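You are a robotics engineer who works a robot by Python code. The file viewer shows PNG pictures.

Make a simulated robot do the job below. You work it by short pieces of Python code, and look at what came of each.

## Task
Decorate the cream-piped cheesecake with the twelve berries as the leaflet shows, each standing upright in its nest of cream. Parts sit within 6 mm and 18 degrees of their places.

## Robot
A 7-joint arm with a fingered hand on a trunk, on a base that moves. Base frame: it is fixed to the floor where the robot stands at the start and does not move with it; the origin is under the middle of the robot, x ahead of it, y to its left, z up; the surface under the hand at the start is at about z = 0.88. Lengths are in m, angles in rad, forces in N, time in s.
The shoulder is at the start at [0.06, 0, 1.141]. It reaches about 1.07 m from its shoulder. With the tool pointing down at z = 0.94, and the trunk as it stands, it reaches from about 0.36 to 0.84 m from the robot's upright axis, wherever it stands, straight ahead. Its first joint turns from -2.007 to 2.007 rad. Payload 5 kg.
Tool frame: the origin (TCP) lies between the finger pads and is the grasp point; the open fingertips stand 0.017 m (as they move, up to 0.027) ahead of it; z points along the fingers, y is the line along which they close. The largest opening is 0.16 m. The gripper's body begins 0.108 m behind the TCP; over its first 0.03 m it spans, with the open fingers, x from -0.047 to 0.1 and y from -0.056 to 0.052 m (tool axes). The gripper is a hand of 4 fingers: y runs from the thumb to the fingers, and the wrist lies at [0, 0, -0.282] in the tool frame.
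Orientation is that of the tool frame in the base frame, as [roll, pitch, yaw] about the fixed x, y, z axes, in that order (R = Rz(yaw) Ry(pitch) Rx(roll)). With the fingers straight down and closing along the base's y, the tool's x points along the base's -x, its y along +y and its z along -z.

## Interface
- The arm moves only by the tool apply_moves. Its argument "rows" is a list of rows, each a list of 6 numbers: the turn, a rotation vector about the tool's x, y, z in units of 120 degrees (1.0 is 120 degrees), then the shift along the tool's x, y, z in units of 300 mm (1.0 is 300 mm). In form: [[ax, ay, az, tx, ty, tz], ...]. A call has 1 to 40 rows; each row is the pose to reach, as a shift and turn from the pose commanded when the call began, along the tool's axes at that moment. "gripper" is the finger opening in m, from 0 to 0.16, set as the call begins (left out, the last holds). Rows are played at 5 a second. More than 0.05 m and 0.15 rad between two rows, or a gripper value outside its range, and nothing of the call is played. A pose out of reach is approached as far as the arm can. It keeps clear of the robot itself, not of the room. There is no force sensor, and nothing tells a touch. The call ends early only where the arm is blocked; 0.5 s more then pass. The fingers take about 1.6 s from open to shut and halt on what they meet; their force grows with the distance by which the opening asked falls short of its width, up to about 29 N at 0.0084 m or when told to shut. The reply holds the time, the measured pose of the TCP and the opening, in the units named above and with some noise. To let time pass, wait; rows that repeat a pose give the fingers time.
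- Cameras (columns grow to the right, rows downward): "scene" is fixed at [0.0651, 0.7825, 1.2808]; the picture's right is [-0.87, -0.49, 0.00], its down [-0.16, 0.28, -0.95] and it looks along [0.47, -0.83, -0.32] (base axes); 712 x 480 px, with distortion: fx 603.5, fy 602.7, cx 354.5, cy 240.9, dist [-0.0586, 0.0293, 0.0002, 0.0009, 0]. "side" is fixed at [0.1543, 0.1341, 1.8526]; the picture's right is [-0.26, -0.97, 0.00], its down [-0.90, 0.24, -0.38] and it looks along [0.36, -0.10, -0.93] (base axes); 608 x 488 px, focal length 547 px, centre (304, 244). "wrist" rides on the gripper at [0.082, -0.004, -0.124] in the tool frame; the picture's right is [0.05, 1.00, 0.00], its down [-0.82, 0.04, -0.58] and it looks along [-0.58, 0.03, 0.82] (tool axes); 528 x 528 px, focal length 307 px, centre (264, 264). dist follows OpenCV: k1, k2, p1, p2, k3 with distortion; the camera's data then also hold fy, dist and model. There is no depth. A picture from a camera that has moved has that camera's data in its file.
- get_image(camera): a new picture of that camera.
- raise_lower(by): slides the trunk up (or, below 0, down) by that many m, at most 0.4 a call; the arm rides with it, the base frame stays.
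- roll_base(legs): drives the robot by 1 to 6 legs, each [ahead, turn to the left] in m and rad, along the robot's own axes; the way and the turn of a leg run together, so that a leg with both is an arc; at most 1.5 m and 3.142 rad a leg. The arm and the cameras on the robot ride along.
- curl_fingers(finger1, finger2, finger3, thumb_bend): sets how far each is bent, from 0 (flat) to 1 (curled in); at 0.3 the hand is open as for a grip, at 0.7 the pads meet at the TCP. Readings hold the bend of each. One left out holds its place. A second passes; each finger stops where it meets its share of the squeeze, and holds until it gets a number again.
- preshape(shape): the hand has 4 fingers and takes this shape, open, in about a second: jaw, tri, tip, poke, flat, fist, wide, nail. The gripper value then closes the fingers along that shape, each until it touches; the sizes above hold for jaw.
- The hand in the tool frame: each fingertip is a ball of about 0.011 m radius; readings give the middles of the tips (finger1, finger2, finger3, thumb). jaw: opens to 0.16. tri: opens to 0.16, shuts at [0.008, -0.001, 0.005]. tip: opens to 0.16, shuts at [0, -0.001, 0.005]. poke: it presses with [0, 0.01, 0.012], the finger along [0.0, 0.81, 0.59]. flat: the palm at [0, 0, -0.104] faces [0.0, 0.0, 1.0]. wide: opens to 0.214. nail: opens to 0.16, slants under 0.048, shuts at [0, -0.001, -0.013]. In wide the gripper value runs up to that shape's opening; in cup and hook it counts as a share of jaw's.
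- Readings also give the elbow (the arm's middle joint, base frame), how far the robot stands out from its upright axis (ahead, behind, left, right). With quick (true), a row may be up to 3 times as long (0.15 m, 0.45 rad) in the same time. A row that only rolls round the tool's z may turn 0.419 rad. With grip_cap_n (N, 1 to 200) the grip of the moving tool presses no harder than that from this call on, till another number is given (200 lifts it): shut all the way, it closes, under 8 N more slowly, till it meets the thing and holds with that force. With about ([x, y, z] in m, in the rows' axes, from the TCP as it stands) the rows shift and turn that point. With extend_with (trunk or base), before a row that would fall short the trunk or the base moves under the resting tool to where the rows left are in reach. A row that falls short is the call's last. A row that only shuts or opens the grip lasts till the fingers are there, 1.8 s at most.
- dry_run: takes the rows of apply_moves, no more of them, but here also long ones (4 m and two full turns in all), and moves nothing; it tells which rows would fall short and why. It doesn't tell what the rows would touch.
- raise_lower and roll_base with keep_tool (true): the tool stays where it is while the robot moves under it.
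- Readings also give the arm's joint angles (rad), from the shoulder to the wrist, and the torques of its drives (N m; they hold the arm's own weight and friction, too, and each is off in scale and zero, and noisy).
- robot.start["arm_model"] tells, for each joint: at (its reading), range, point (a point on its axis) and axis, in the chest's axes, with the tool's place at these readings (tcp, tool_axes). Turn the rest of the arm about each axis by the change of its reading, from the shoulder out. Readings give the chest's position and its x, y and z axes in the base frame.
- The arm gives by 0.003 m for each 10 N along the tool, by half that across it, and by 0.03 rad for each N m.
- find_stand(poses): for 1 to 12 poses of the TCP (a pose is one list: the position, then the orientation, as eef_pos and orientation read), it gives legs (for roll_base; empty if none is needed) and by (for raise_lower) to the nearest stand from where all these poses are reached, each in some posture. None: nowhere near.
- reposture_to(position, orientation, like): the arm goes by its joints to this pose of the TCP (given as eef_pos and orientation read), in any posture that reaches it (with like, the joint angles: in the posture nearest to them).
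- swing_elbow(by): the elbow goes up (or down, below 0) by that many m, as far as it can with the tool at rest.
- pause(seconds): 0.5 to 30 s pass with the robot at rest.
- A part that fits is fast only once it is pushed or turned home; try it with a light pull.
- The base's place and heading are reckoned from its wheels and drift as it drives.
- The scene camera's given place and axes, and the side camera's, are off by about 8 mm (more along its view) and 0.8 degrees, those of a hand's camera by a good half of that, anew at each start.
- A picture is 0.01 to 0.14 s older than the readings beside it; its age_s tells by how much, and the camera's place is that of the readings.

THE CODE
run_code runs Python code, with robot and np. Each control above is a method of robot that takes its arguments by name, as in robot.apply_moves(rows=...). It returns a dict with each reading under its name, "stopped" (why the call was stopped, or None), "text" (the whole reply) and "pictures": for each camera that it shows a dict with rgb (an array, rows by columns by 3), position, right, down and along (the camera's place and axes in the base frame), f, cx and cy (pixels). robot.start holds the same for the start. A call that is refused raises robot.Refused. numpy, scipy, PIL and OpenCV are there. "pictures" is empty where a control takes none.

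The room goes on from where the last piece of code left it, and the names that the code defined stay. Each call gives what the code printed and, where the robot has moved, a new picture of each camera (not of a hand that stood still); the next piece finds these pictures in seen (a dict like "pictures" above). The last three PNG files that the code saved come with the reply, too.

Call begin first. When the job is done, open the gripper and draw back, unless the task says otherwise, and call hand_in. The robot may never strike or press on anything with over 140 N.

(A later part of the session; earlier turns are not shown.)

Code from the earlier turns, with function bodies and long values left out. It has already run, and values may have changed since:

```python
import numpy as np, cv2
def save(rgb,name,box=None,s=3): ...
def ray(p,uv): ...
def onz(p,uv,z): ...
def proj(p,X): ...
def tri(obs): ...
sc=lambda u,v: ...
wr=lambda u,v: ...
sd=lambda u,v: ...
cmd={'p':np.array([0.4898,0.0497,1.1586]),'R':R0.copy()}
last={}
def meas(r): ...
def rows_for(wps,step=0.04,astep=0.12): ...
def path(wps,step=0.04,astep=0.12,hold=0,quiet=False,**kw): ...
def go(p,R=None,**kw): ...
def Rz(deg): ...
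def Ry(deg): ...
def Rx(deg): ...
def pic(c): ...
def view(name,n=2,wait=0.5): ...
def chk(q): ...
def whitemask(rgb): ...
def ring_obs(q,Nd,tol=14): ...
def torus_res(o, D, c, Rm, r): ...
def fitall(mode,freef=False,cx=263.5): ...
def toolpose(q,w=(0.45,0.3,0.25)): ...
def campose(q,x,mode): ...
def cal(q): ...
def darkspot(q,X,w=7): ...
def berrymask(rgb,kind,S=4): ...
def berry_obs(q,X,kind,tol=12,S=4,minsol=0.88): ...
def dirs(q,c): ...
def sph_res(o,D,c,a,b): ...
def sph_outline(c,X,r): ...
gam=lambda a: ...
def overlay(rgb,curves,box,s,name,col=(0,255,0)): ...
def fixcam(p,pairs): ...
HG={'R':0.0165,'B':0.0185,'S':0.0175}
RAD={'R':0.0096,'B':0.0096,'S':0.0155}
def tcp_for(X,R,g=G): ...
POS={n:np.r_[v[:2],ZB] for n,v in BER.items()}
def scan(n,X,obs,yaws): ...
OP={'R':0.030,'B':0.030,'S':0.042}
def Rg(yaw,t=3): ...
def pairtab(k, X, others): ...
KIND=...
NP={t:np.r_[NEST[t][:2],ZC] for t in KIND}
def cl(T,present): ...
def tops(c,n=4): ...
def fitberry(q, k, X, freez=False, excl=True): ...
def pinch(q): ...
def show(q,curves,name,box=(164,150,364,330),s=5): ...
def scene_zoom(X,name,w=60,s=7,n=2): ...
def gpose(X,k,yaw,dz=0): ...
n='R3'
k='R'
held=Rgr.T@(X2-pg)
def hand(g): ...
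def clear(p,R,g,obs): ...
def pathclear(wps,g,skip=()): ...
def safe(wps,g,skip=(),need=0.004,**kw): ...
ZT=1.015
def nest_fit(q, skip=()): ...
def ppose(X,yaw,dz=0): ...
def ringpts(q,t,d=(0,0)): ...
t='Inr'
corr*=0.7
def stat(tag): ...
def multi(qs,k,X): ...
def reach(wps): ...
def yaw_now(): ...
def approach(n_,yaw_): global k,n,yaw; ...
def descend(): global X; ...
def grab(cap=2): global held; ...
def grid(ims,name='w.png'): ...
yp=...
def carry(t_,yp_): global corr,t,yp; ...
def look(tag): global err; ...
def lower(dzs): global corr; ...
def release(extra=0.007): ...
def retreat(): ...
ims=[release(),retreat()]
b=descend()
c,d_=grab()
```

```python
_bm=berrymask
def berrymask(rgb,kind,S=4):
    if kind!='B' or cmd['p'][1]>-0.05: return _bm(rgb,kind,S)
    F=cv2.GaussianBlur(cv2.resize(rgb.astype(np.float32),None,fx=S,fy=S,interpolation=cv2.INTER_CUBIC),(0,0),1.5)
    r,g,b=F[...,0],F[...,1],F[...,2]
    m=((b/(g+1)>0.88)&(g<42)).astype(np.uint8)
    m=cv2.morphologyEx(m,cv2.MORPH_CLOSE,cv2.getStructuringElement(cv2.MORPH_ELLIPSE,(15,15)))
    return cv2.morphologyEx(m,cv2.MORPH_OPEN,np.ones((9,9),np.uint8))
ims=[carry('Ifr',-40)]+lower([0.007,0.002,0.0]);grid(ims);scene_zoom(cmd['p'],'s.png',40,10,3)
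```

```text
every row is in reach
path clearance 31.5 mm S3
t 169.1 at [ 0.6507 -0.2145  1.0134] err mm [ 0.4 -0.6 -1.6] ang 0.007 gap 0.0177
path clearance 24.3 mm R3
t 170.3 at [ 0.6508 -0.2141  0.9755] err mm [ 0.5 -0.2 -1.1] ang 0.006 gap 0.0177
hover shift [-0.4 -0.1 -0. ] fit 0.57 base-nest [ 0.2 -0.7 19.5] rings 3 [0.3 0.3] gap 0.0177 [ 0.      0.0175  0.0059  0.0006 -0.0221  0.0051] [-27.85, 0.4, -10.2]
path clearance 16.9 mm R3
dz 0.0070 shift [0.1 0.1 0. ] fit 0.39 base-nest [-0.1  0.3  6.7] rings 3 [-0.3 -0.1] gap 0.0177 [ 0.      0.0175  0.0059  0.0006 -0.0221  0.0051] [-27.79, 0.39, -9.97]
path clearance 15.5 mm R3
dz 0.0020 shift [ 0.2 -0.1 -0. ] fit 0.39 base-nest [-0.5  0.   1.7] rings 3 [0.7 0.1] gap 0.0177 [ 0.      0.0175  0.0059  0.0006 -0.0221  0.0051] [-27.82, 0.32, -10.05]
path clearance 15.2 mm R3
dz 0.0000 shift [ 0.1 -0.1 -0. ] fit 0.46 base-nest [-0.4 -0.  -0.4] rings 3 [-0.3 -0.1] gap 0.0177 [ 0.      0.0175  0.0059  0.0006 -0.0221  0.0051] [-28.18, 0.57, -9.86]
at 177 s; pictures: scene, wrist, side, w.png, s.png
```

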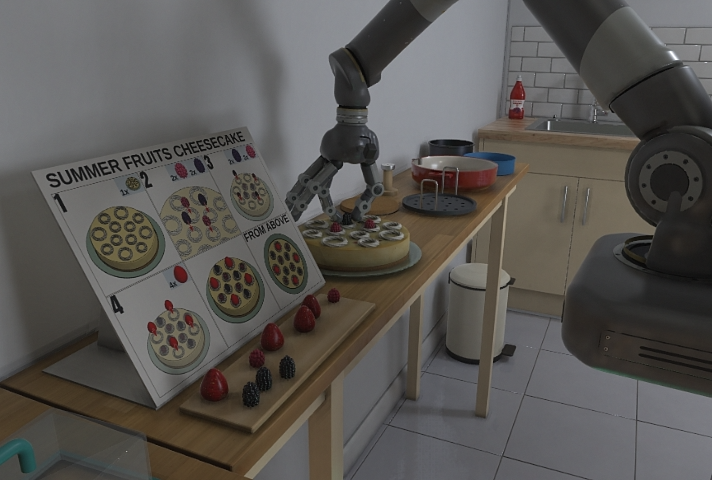

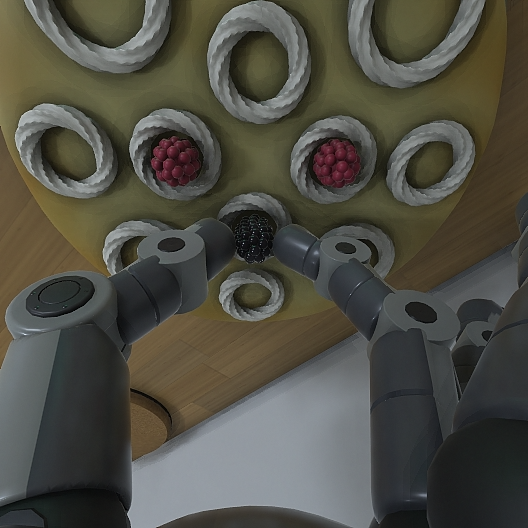

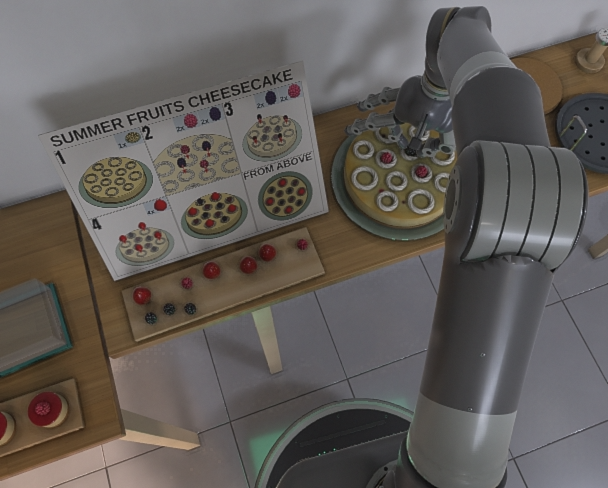

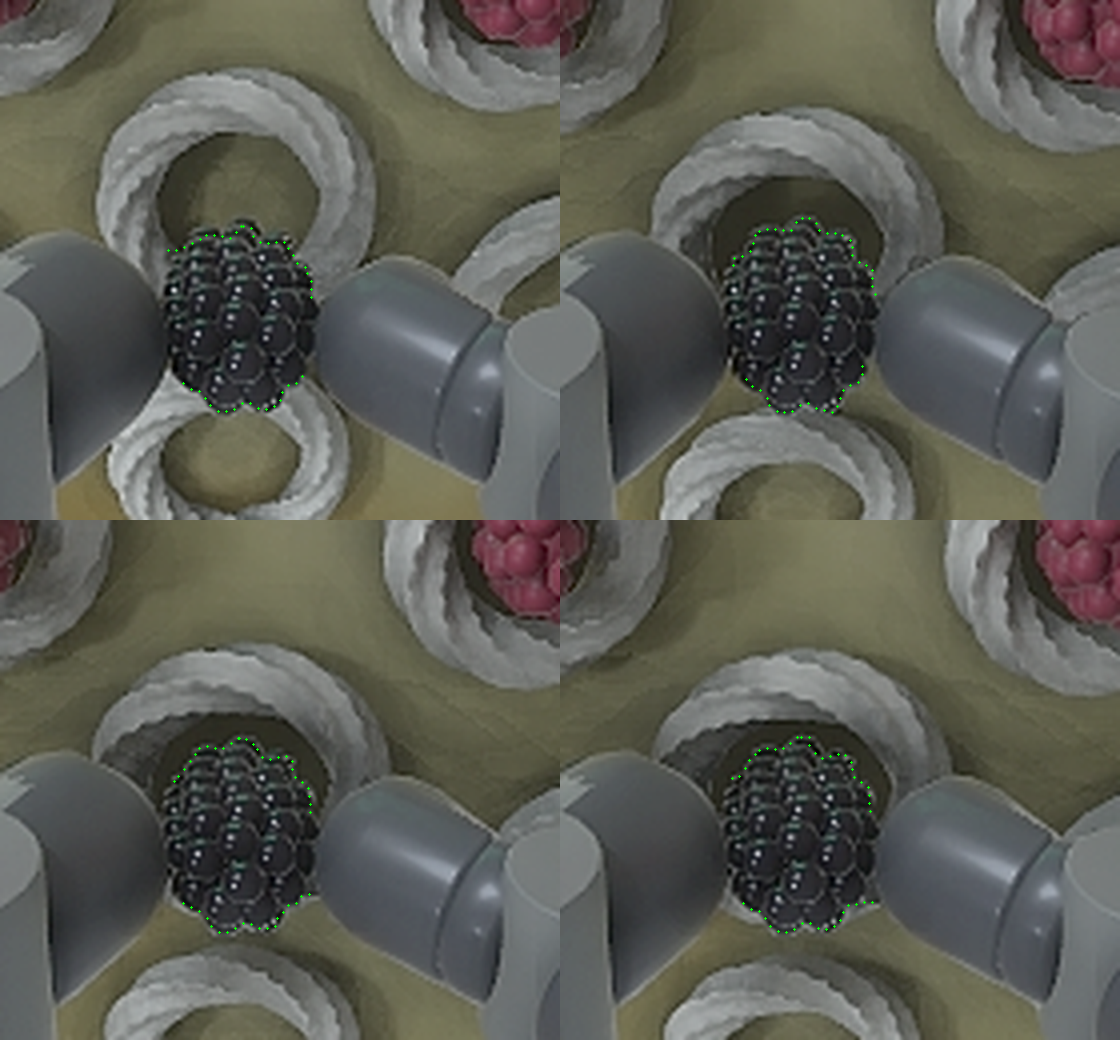

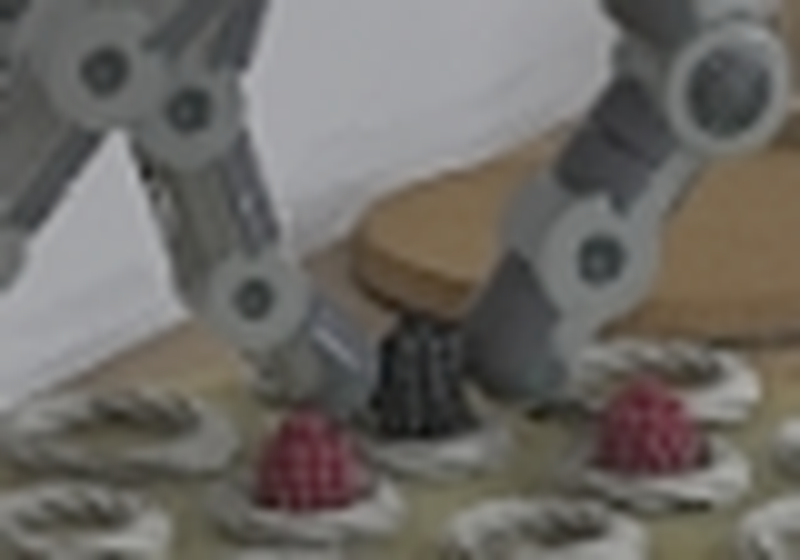

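```python
ims=[release(),retreat()];grid(ims);scene_zoom(NP[t]+[0,0,0.01],'s.png',40,10,3)
```

```text
open shift [0.7 0.3 0. ] fit 2.62 base-nest [-0.5 -0.2 -0.4] rings 2 [-0.2  0. ] gap 0.0248 [ 0.0005  0.0232  0.0067  0.0003 -0.0244  0.0043] [-28.16, 0.52, -9.94]
placed off by mm [-0.6  0.2] fit 1.49
at 183 s; pictures: scene, wrist, side, w.png, s.png
```

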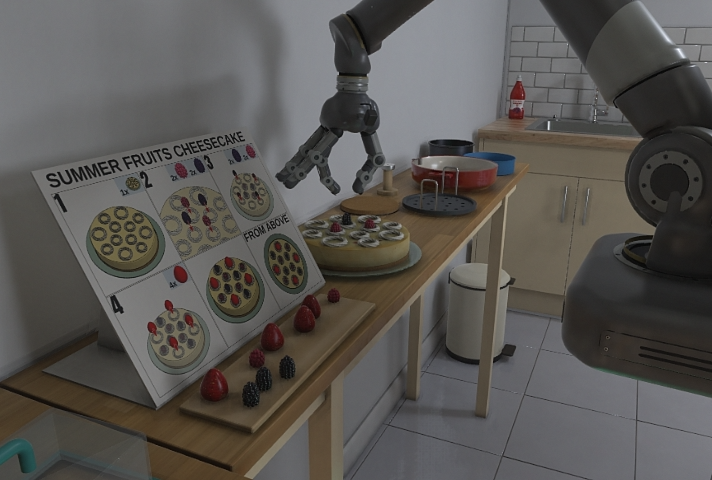

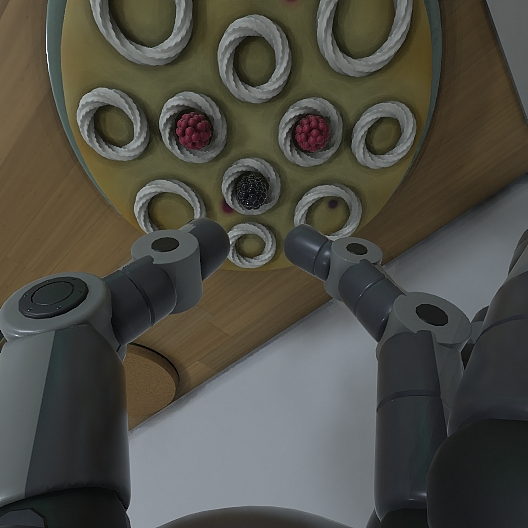

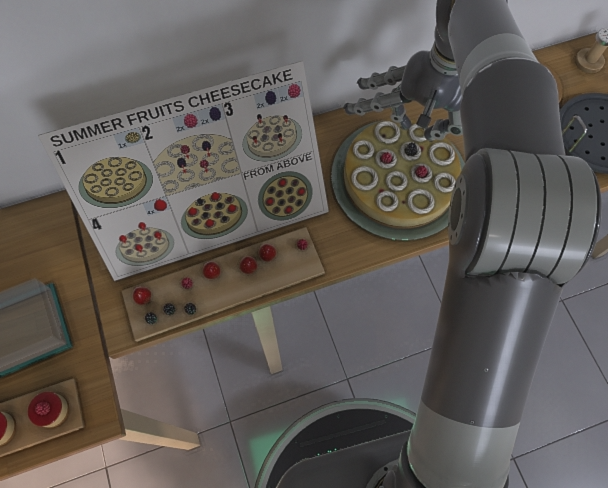

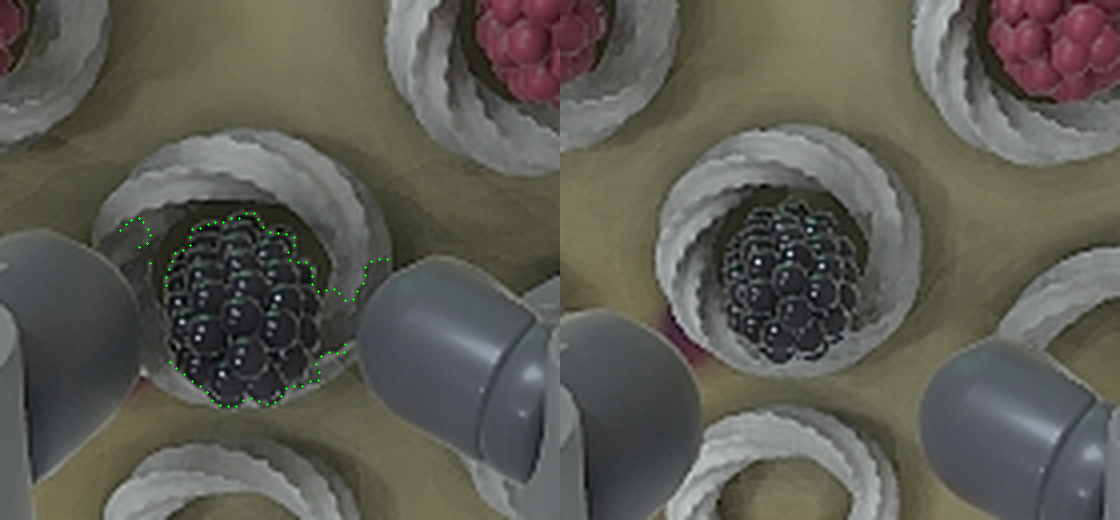

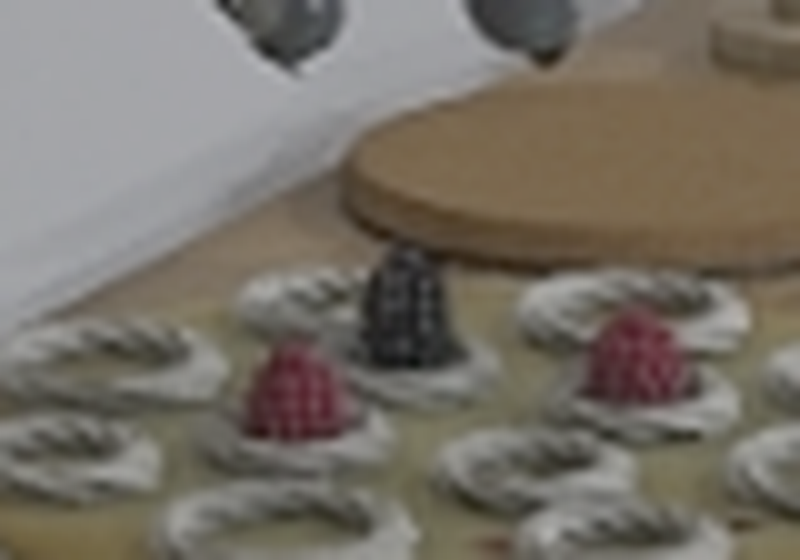

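```python
G=np.array([0,-0.0014,0.005])
def tcp_for(X,R): return np.array(X)-R@G
def pinch(q):
    p,R=toolpose(q);return p+R@G,R
def bestyaw(n_,X=None,g=None,ys=range(-150,76,5),dz=0):
    k_=n_[0];X=POS[n_] if X is None else X;obs={m:v for m,v in POS.items() if m!=n_};out=[]
    for y in ys:
        p,R=gpose(X,k_,y,dz);out.append(min(clear(p+[0,0,h],R,g or OP[k_],obs)[0] for h in(0,0.01,0.02,0.05)))
    ys=list(ys);c=np.array(out);idx=[i for i in range(len(c)) if c[i]>=c[max(i-1,0)] and c[i]>=c[min(i+1,len(c)-1)]]
    return [(ys[i],round(float(c[i]*1000),1)) for i in sorted(idx,key=lambda i:-c[i])[:5]]
print(bestyaw('B3'))
a=approach('B3',45);b=descend();c,d_=grab();grid([a,b,c,d_])
print(bestyaw(n,NP['Inl'],0.026))
```

```text
[(45, 12.3), (-130, 3.7), (-150, 2.6), (-45, -0.5), (-85, -9.2)]
every row is in reach
path clearance 27.1 mm leaf
t 186.7 at [0.4585 0.2561 1.0142] err mm [ 1.1 -0.5 -0.8] ang 0.007 gap 0.0285
path clearance 24.3 mm B2
t 187.9 at [0.457  0.256  0.9426] err mm [-0.4 -0.6 -1.3] ang 0.004 gap 0.0285
seen [0.4585 0.2558 0.888 ] was [0.4582 0.2558 0.888 ] fit 0.27 berry-pinch [-0.6127  0.0095 -0.5685]
path clearance 12.2 mm B2
t 190.1 at [0.4567 0.2555 0.9137] err mm [-0.9 -1.1 -0.2] ang 0.004 gap 0.0285
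at grasp [0.459  0.2557 0.888 ] fit 0.32 berry-pinch [-1.0995 -0.2492 -0.235 ]
at grasp [0.4591 0.2555 0.888 ] fit 0.30 berry-pinch [ 0.1178 -0.0587 -0.7225]
gap 0.0187 moved [-0.3624  0.6709  0.    ] held [-0.0719 -1.7768 25.064 ] [ 0.0308  0.1159 -0.0081  0.0001  0.0179  0.0062 -0.03    0.1159 -0.007  -0.0002 -0.0217  0.0035]
lifted gap 0.0187 shift [ 0.0838 -0.0567 -0.003 ] fit 1.62
[(50, 15.5), (-45, 14.9), (-120, 13.4), (-140, 13.3), (-20, 7.5)]
at 197 s; pictures: scene, wrist, side, w.png
```

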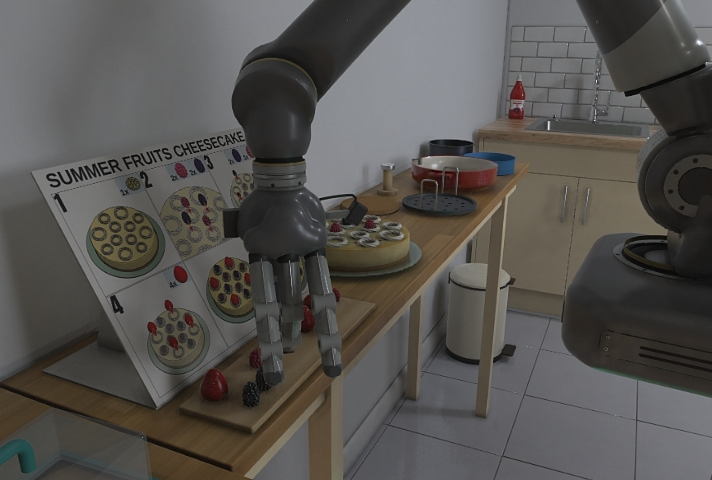

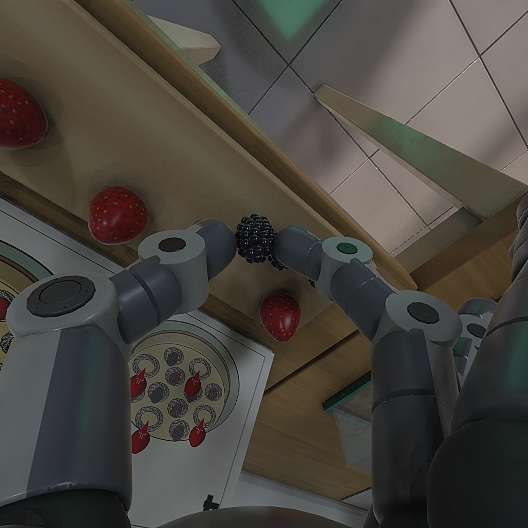

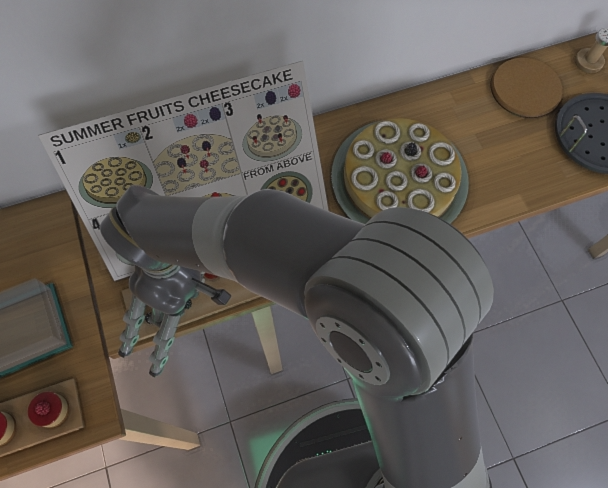

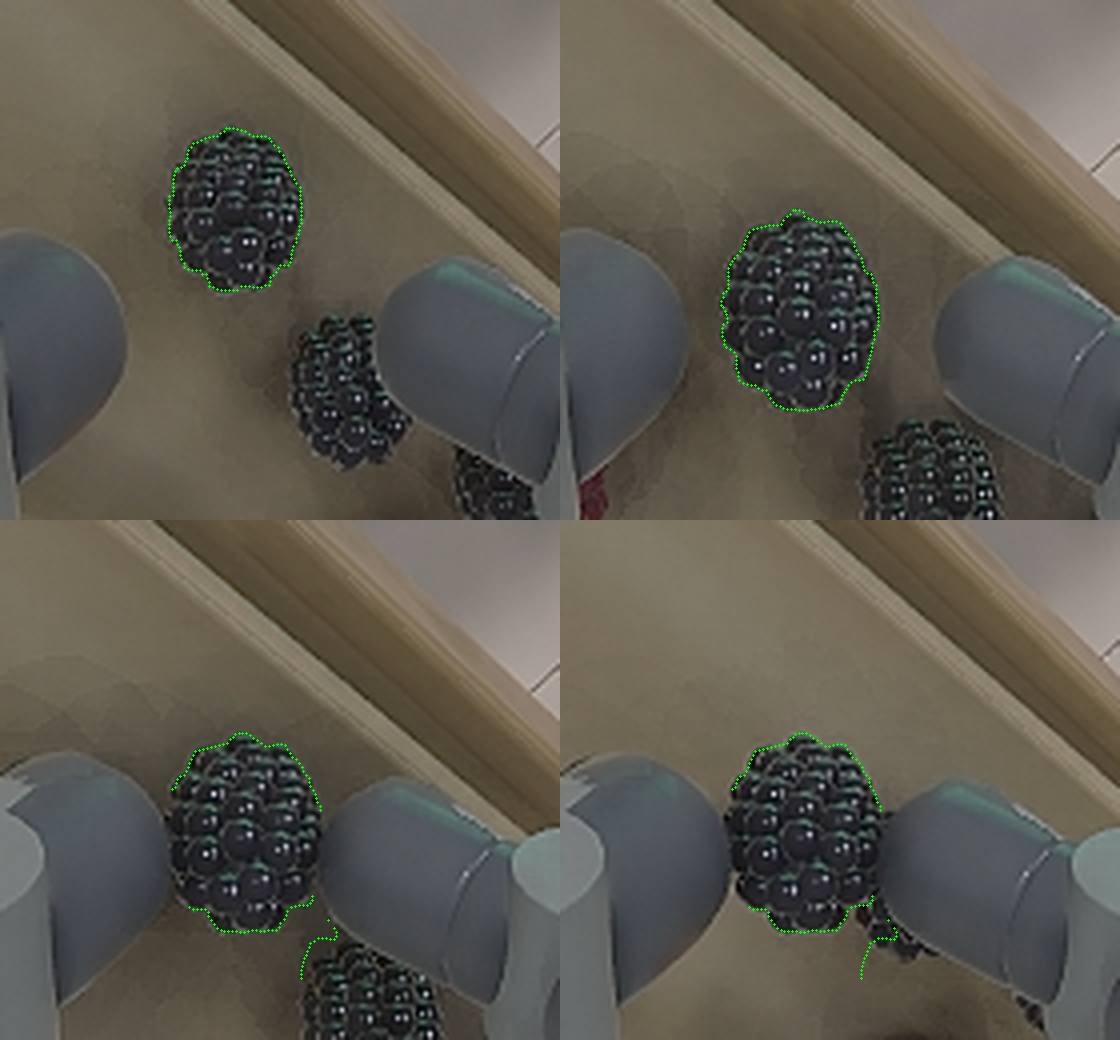

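```python
ims=[carry('Inl',-45)]+lower([0.007,0.002,0.0])
assert np.linalg.norm(err[:2])<0.0015
ims+=[release(),retreat()];grid(ims);scene_zoom(NP[t]+[0,0,0.01],'s.png',40,10,3)
for m in('B2','B1','R1','R4'):print(m,bestyaw(m,ys=range(-150,101,5)))
```

```text
every row is in reach
path clearance 16.1 mm leaf
t 203.2 at [ 0.5946 -0.1682  1.0136] err mm [-0.8  0.1 -1.4] ang 0.006 gap 0.0187
path clearance 14.4 mm leaf
t 204.4 at [ 0.5953 -0.1681  0.9762] err mm [-0.1  0.2  0.1] ang 0.006 gap 0.0187
hover shift [-0.2 -0.6 -0. ] fit 0.56 base-nest [-0.6 -0.1 20.3] rings 4 [ 0.7 -0.1] gap 0.0187 [ 0.0001  0.0179  0.0062 -0.0002 -0.0217  0.0035] [-23.84, 0.3, -9.67]
path clearance 15.3 mm leaf
dz 0.0070 shift [-0.2 -0.1 -0. ] fit 0.34 base-nest [ 0.  -0.4  7.1] rings 2 [-0.1  0.5] gap 0.0187 [ 0.0001  0.0179  0.0062 -0.0002 -0.0217  0.0035] [-24.22, 0.34, -9.71]
path clearance 16.7 mm R2
dz 0.0020 shift [-0.1 -0.3 -0. ] fit 0.55 base-nest [-0.  -0.4  1.9] rings 2 [0.2 0.6] gap 0.0187 [ 0.0001  0.0179  0.0062 -0.0002 -0.0217  0.0035] [-24.08, 0.32, -9.45]
path clearance 16.1 mm R2
dz 0.0000 shift [-0.5 -0.1 -0. ] fit 0.30 base-nest [ 0.4 -0.6  0.2] rings 2 [-0.1 -0.3] gap 0.0187 [ 0.0001  0.0179  0.0062 -0.0002 -0.0217  0.0035] [-24.16, 0.6, -9.21]
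open shift [0.4 0.1 0. ] fit 1.73 base-nest [ 0.2 -0.2  0.2] rings 3 [-0.  -0.5] gap 0.0256 [-0.0001  0.0221  0.0062  0.0006 -0.0241  0.0035] [-24.44, 0.75, -9.27]
placed off by mm [-0.3 -0.3] fit 1.20
B2 [(90, 17.2), (-25, 0.9), (-135, -4.5), (-60, -14.6), (-110, -14.9)]
B1 [(-40, 4.6), (60, 2.9), (-130, -1.5), (-85, -14.2), (-70, -14.3)]
R1 [(80, 9.3), (100, 7.9), (-10, -2.3), (40, -2.9), (-150, -15.4)]
R4 [(70, 9.6), (100, 5.2), (0, 0.0), (-10, -2.7), (-150, -8.0)]
at 217 s; pictures: scene, wrist, side, w.png, s.png
```

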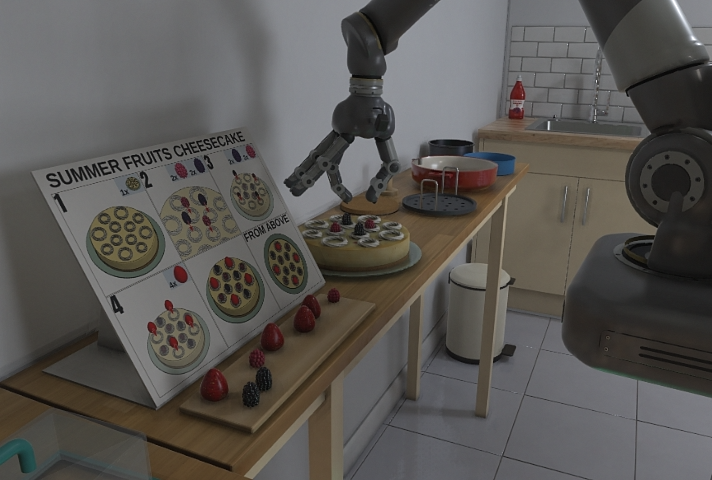

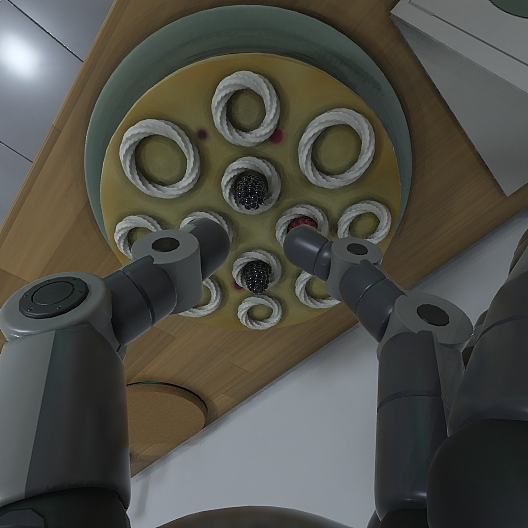

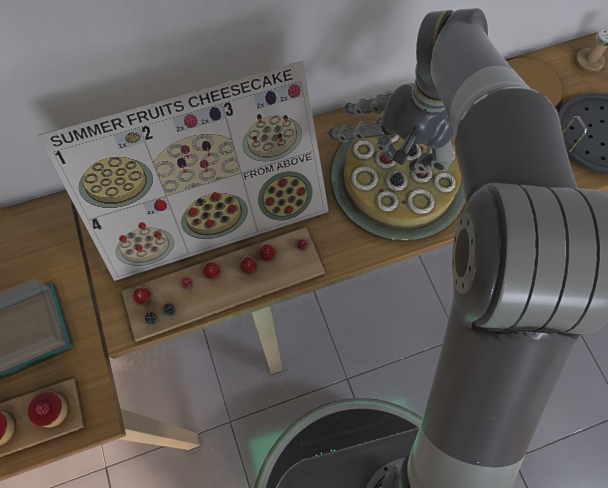

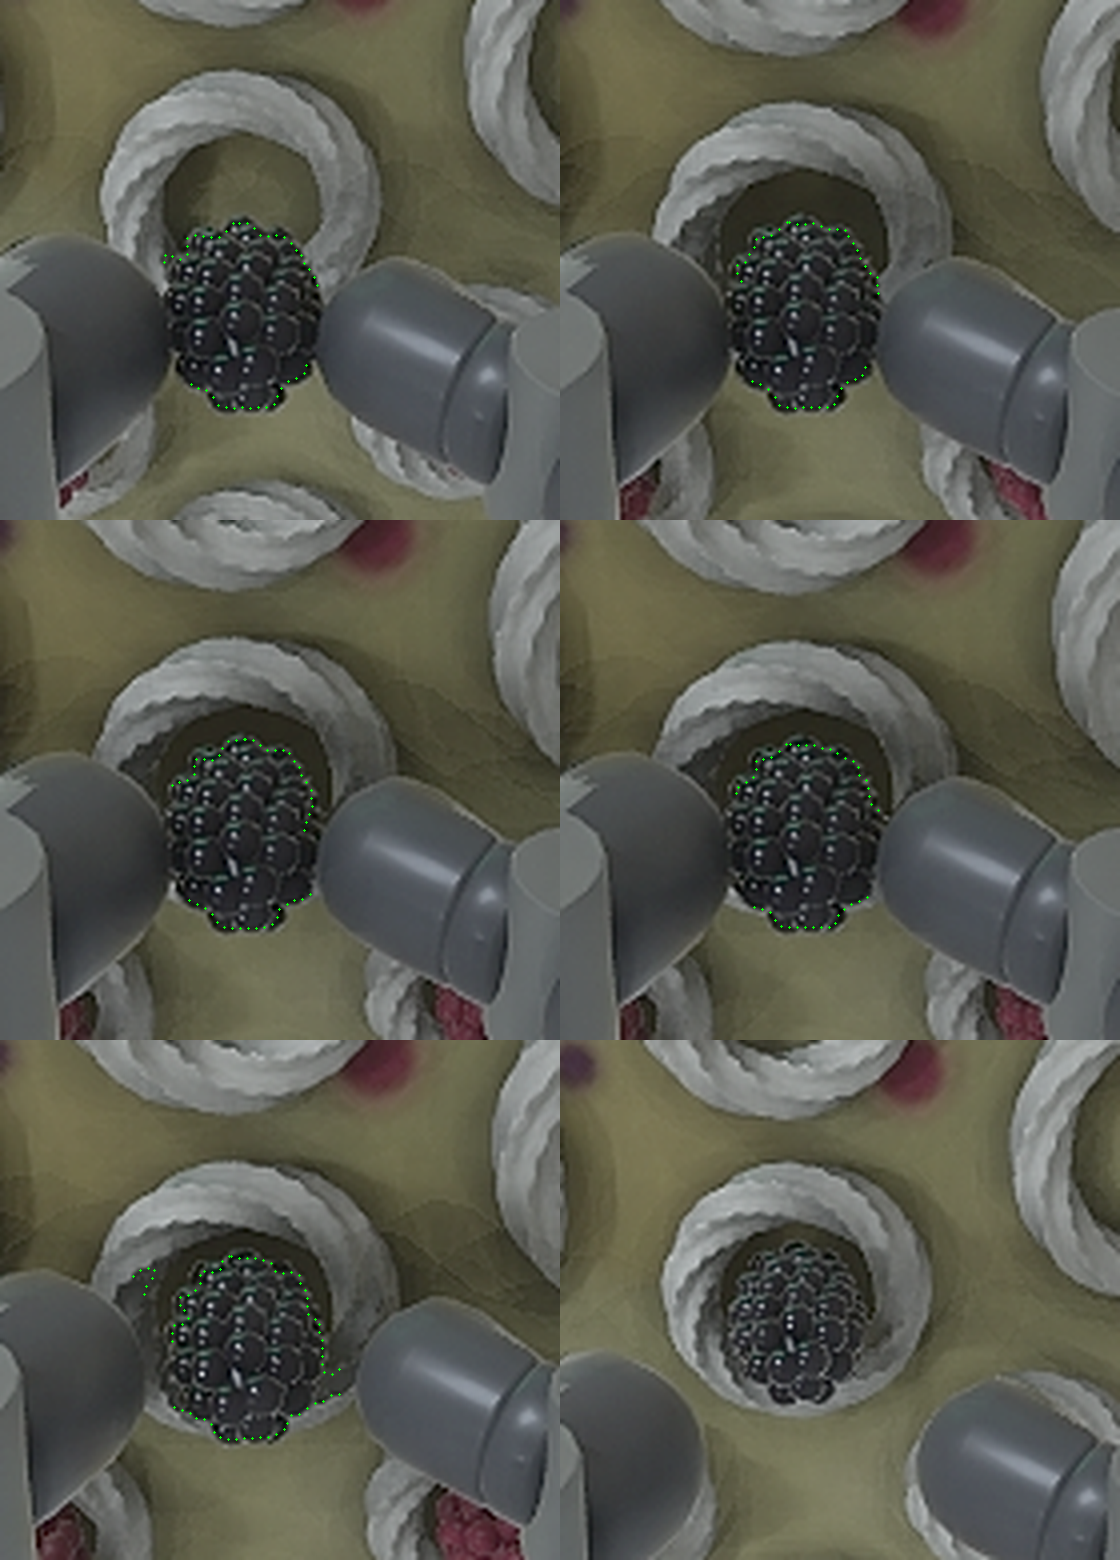

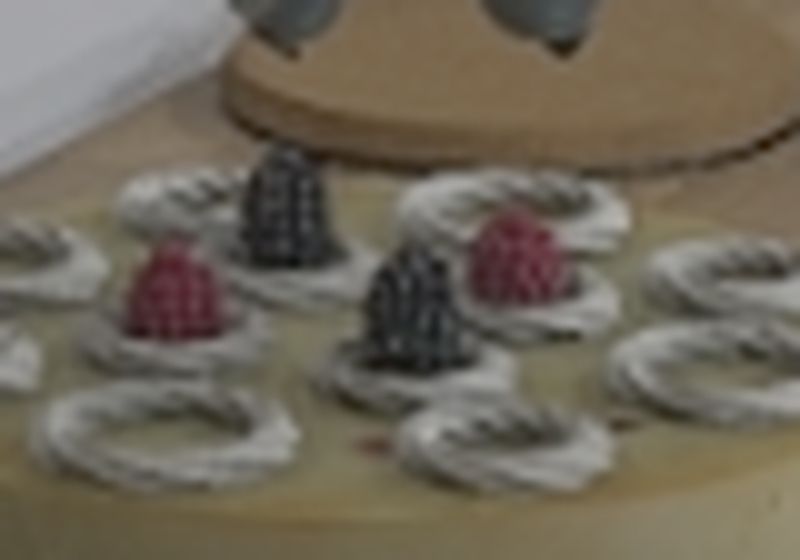

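```python
print(last['s']['joint angles'])
for m,y in(('B2',85),('B2',78),('R1',80),('R4',70)):
    pe,Re=gpose(POS[m],m[0],y,0)
    print(m,y,reach([([0.52,-0.14,ZT],Rg(0)),([*pe[:2],ZT],Re),(pe,Re)]))
print([ (y,round(1000*clear(*gpose(POS['B2'],'B',y),0.03,{m:v for m,v in POS.items() if m!='B2'})[0],1)) for y in range(65,96,5)])
for tt,kk in(('Onr','B2'),('Ofl','B2'),('Ofr','R1'),('Onl','R1')):print(tt,bestyaw(kk,NP[tt],0.026))
```

```text
[0.34, 0.48, 0.014, 1.719, -0.239, 1.079, -1.431]
B2 85 every row is in reach
B2 78 every row is in reach
R1 80 every row is in reach
R4 70 every row is in reach
[(65, np.float64(7.8)), (70, np.float64(9.8)), (75, np.float64(11.7)), (80, np.float64(13.9)), (85, np.float64(16.1)), (90, np.float64(17.2)), (95, np.float64(14.8))]
Onr [(45, 31.5), (-125, 31.2)]
Ofl [(65, 27.4), (-150, 23.0), (-70, 5.7), (-80, 5.2), (10, -14.0)]
Ofr [(-30, 29.0), (75, 1.0), (-90, -1.1), (-150, -2.7), (-110, -3.9)]
Onl [(-70, 20.7), (-5, 12.5), (-35, 8.0), (75, -0.1), (-150, -2.1)]
at 217 s; pictures: scene, wrist, side
```

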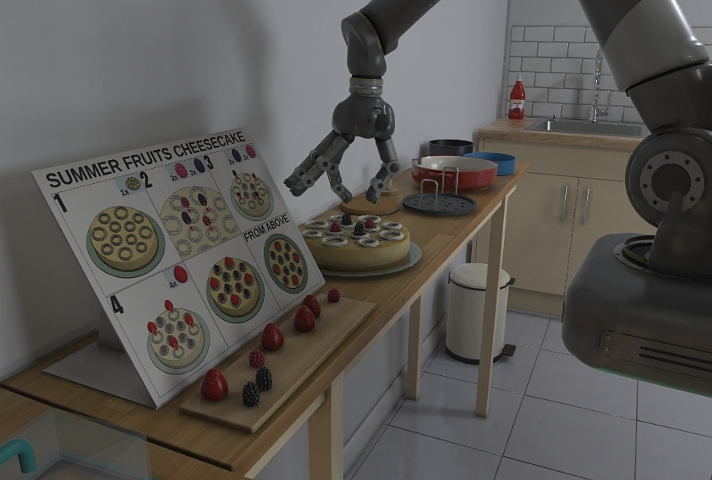

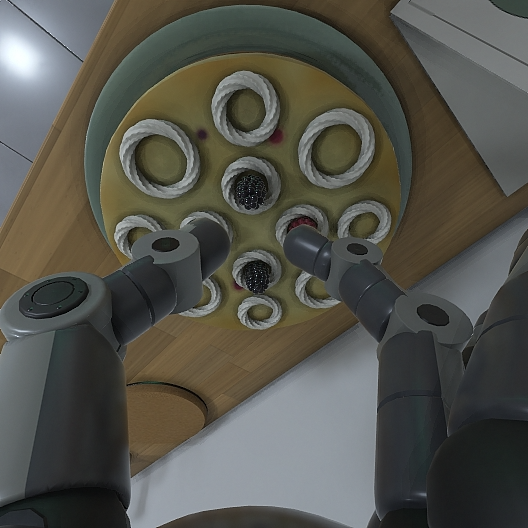

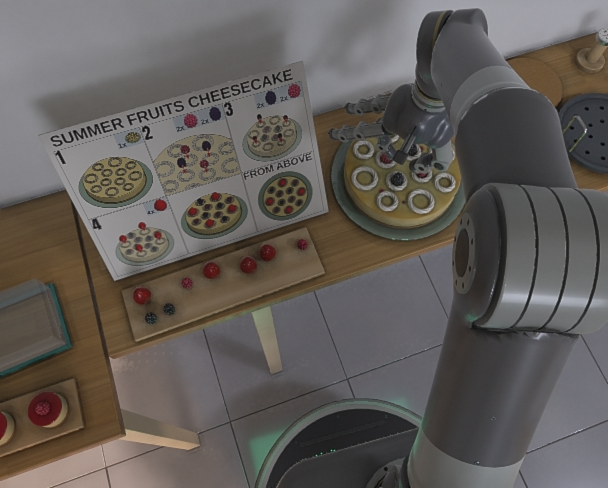

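```python
a=approach('B2',82);b=descend();c,d_=grab();grid([a,b,c,d_]);print(last['s']['joint angles'])
```

```text
every row is in reach
path clearance 15.1 mm leaf
t 221.2 at [0.4646 0.2917 1.0148] err mm [-1.1 -0.2 -0.2] ang 0.008 gap 0.0307
path clearance 26.4 mm B1
t 222.4 at [0.4638 0.2918 0.9435] err mm [-1.9 -0.1 -0.4] ang 0.006 gap 0.0307
seen [0.4677 0.2918 0.888 ] was [0.4668 0.2917 0.888 ] fit 0.32 berry-pinch [-0.4272 -1.0714 -0.1577]
path clearance 14.6 mm R1
t 224.6 at [0.4668 0.2912 0.9134] err mm [ 0.7 -0.7 -0.5] ang 0.005 gap 0.0307
at grasp [0.4676 0.2917 0.888 ] fit 0.68 berry-pinch [-0.8992 -0.0725 -0.2818]
at grasp [0.4675 0.2911 0.888 ] fit 0.59 berry-pinch [ 0.3401 -0.3658 -1.0021]
gap 0.0168 moved [-1.3963  0.2901  0.    ] held [ 0.2331 -1.476  24.8444] [ 0.0296  0.1199 -0.0096 -0.0001  0.0181  0.0054 -0.0296  0.1158 -0.0084  0.0001 -0.0203  0.0032]
lifted gap 0.0167 shift [-0.1784  0.1619  0.0085] fit 2.21
[-0.124, 0.51, 0.59, 1.894, -0.585, 1.026, -2.41]
at 232 s; pictures: scene, wrist, side, w.png
```

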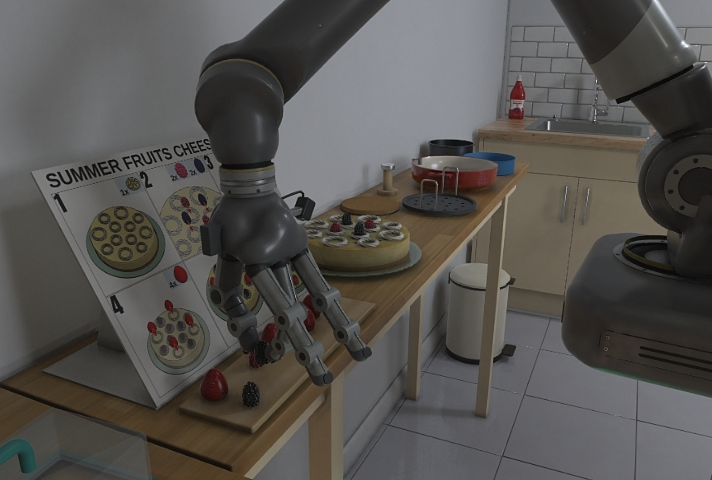

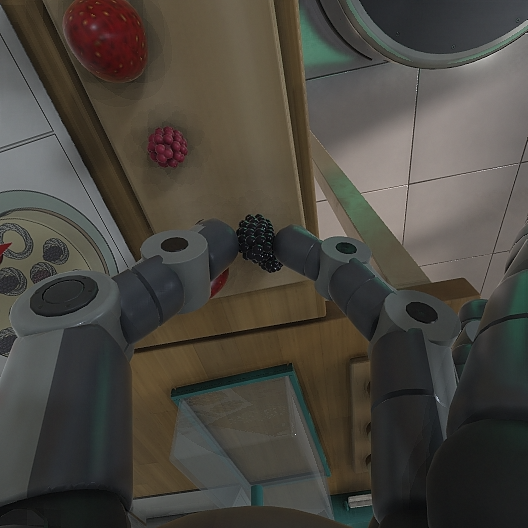

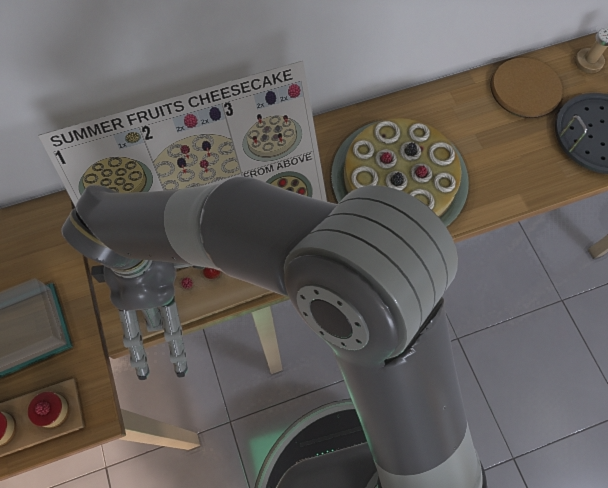

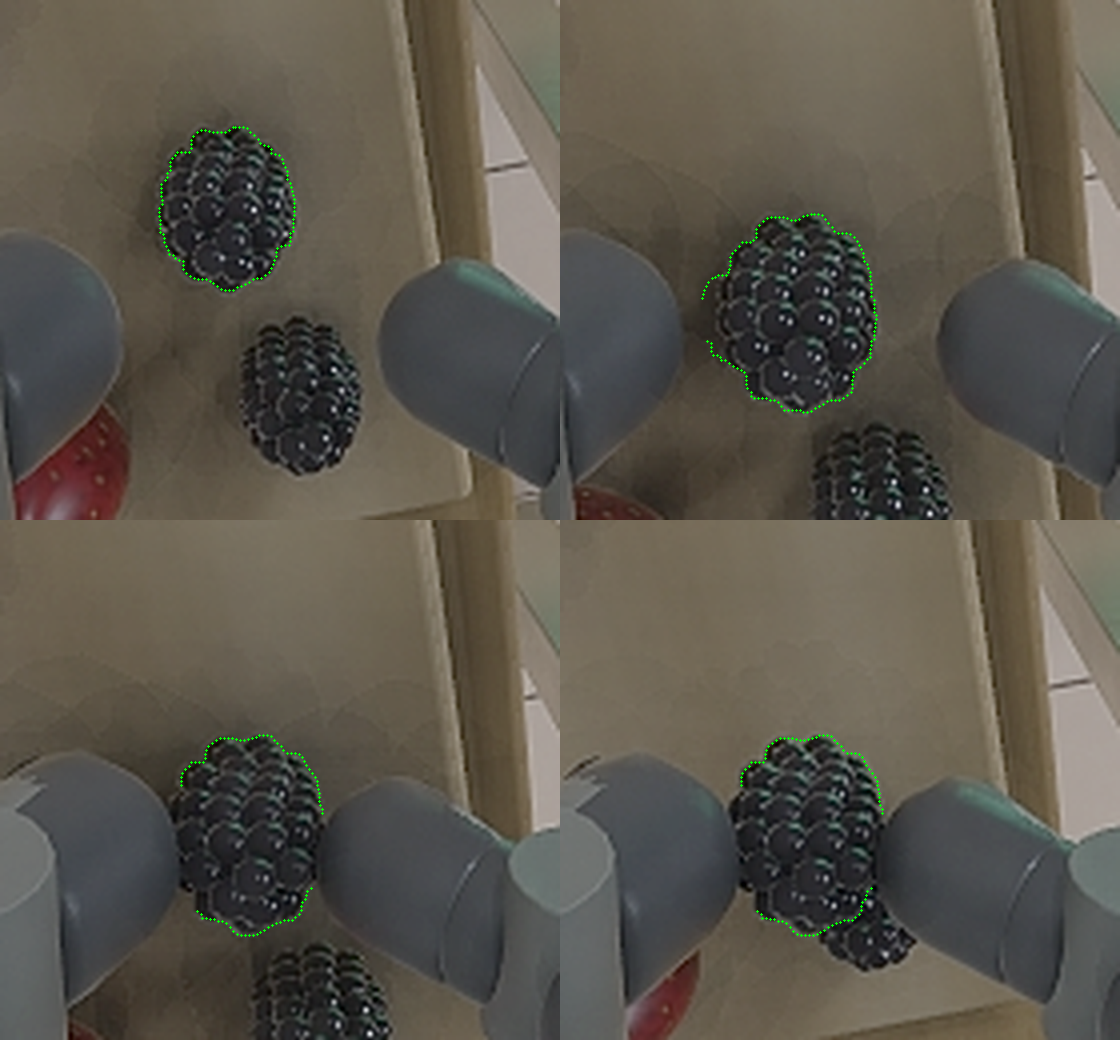

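```python
G=np.array([0,-0.0011,0.005])
ims=[carry('Onr',45)]+lower([0.007,0.002,0.0003])
assert np.linalg.norm(err[:2])<0.0015
ims+=[release(),retreat()];grid(ims);scene_zoom(NP[t]+[0,0,0.01],'s.png',40,10,3)
print(bestyaw('B1'))
```

```text
every row is in reach
path clearance 27.8 mm B1
t 237.1 at [ 0.5688 -0.2548  1.0144] err mm [-0.1  0.2 -0.6] ang 0.006 gap 0.0166
path clearance 35.7 mm R3
t 238.4 at [ 0.5693 -0.2564  0.9742] err mm [ 0.4 -1.4 -1.7] ang 0.005 gap 0.0166
hover shift [-1.1 -0.1 -0. ] fit 1.77 base-nest [-0.5 -1.1 19.2] rings 2 [1.  0.1] gap 0.0166 [-0.0001  0.0181  0.0054  0.0001 -0.0203  0.0032] [-24.61, 3.96, -8.95]
path clearance 31.3 mm R3
dz 0.0070 shift [-0.5 -0.4 -0. ] fit 0.35 base-nest [1.  1.  6.6] rings 0 [0. 0.] gap 0.0166 [-0.0001  0.0181  0.0054  0.0001 -0.0203  0.0032] [-24.97, 3.77, -9.25]
path clearance 31.1 mm R3
dz 0.0020 shift [-0.3 -0.6 -0. ] fit 0.41 base-nest [-0.4 -0.3  2.4] rings 0 [0. 0.] gap 0.0166 [-0.0001  0.0181  0.0054  0.0001 -0.0203  0.0032] [-24.64, 3.91, -9.23]
path clearance 30.5 mm R3
dz 0.0003 shift [-0.4 -0.5 -0. ] fit 0.42 base-nest [-0.   0.2  0.9] rings 0 [0. 0.] gap 0.0166 [-0.0001  0.0181  0.0054  0.0001 -0.0203  0.0032] [-24.95, 3.86, -8.72]
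open shift [-0.  -0.3 -0. ] fit 0.55 base-nest [-0.2  0.1  0.9] rings 0 [0. 0.] gap 0.0211 [ 0.      0.0218  0.0071 -0.0005 -0.0245  0.0035] [-24.88, 4.14, -8.8]
placed off by mm [-0.9 -0.4] fit 0.40
[(10, 27.0), (-150, 11.4), (-135, 0.7), (-85, -14.0), (-100, -14.4)]
at 251 s; pictures: scene, wrist, side, w.png, s.png
```

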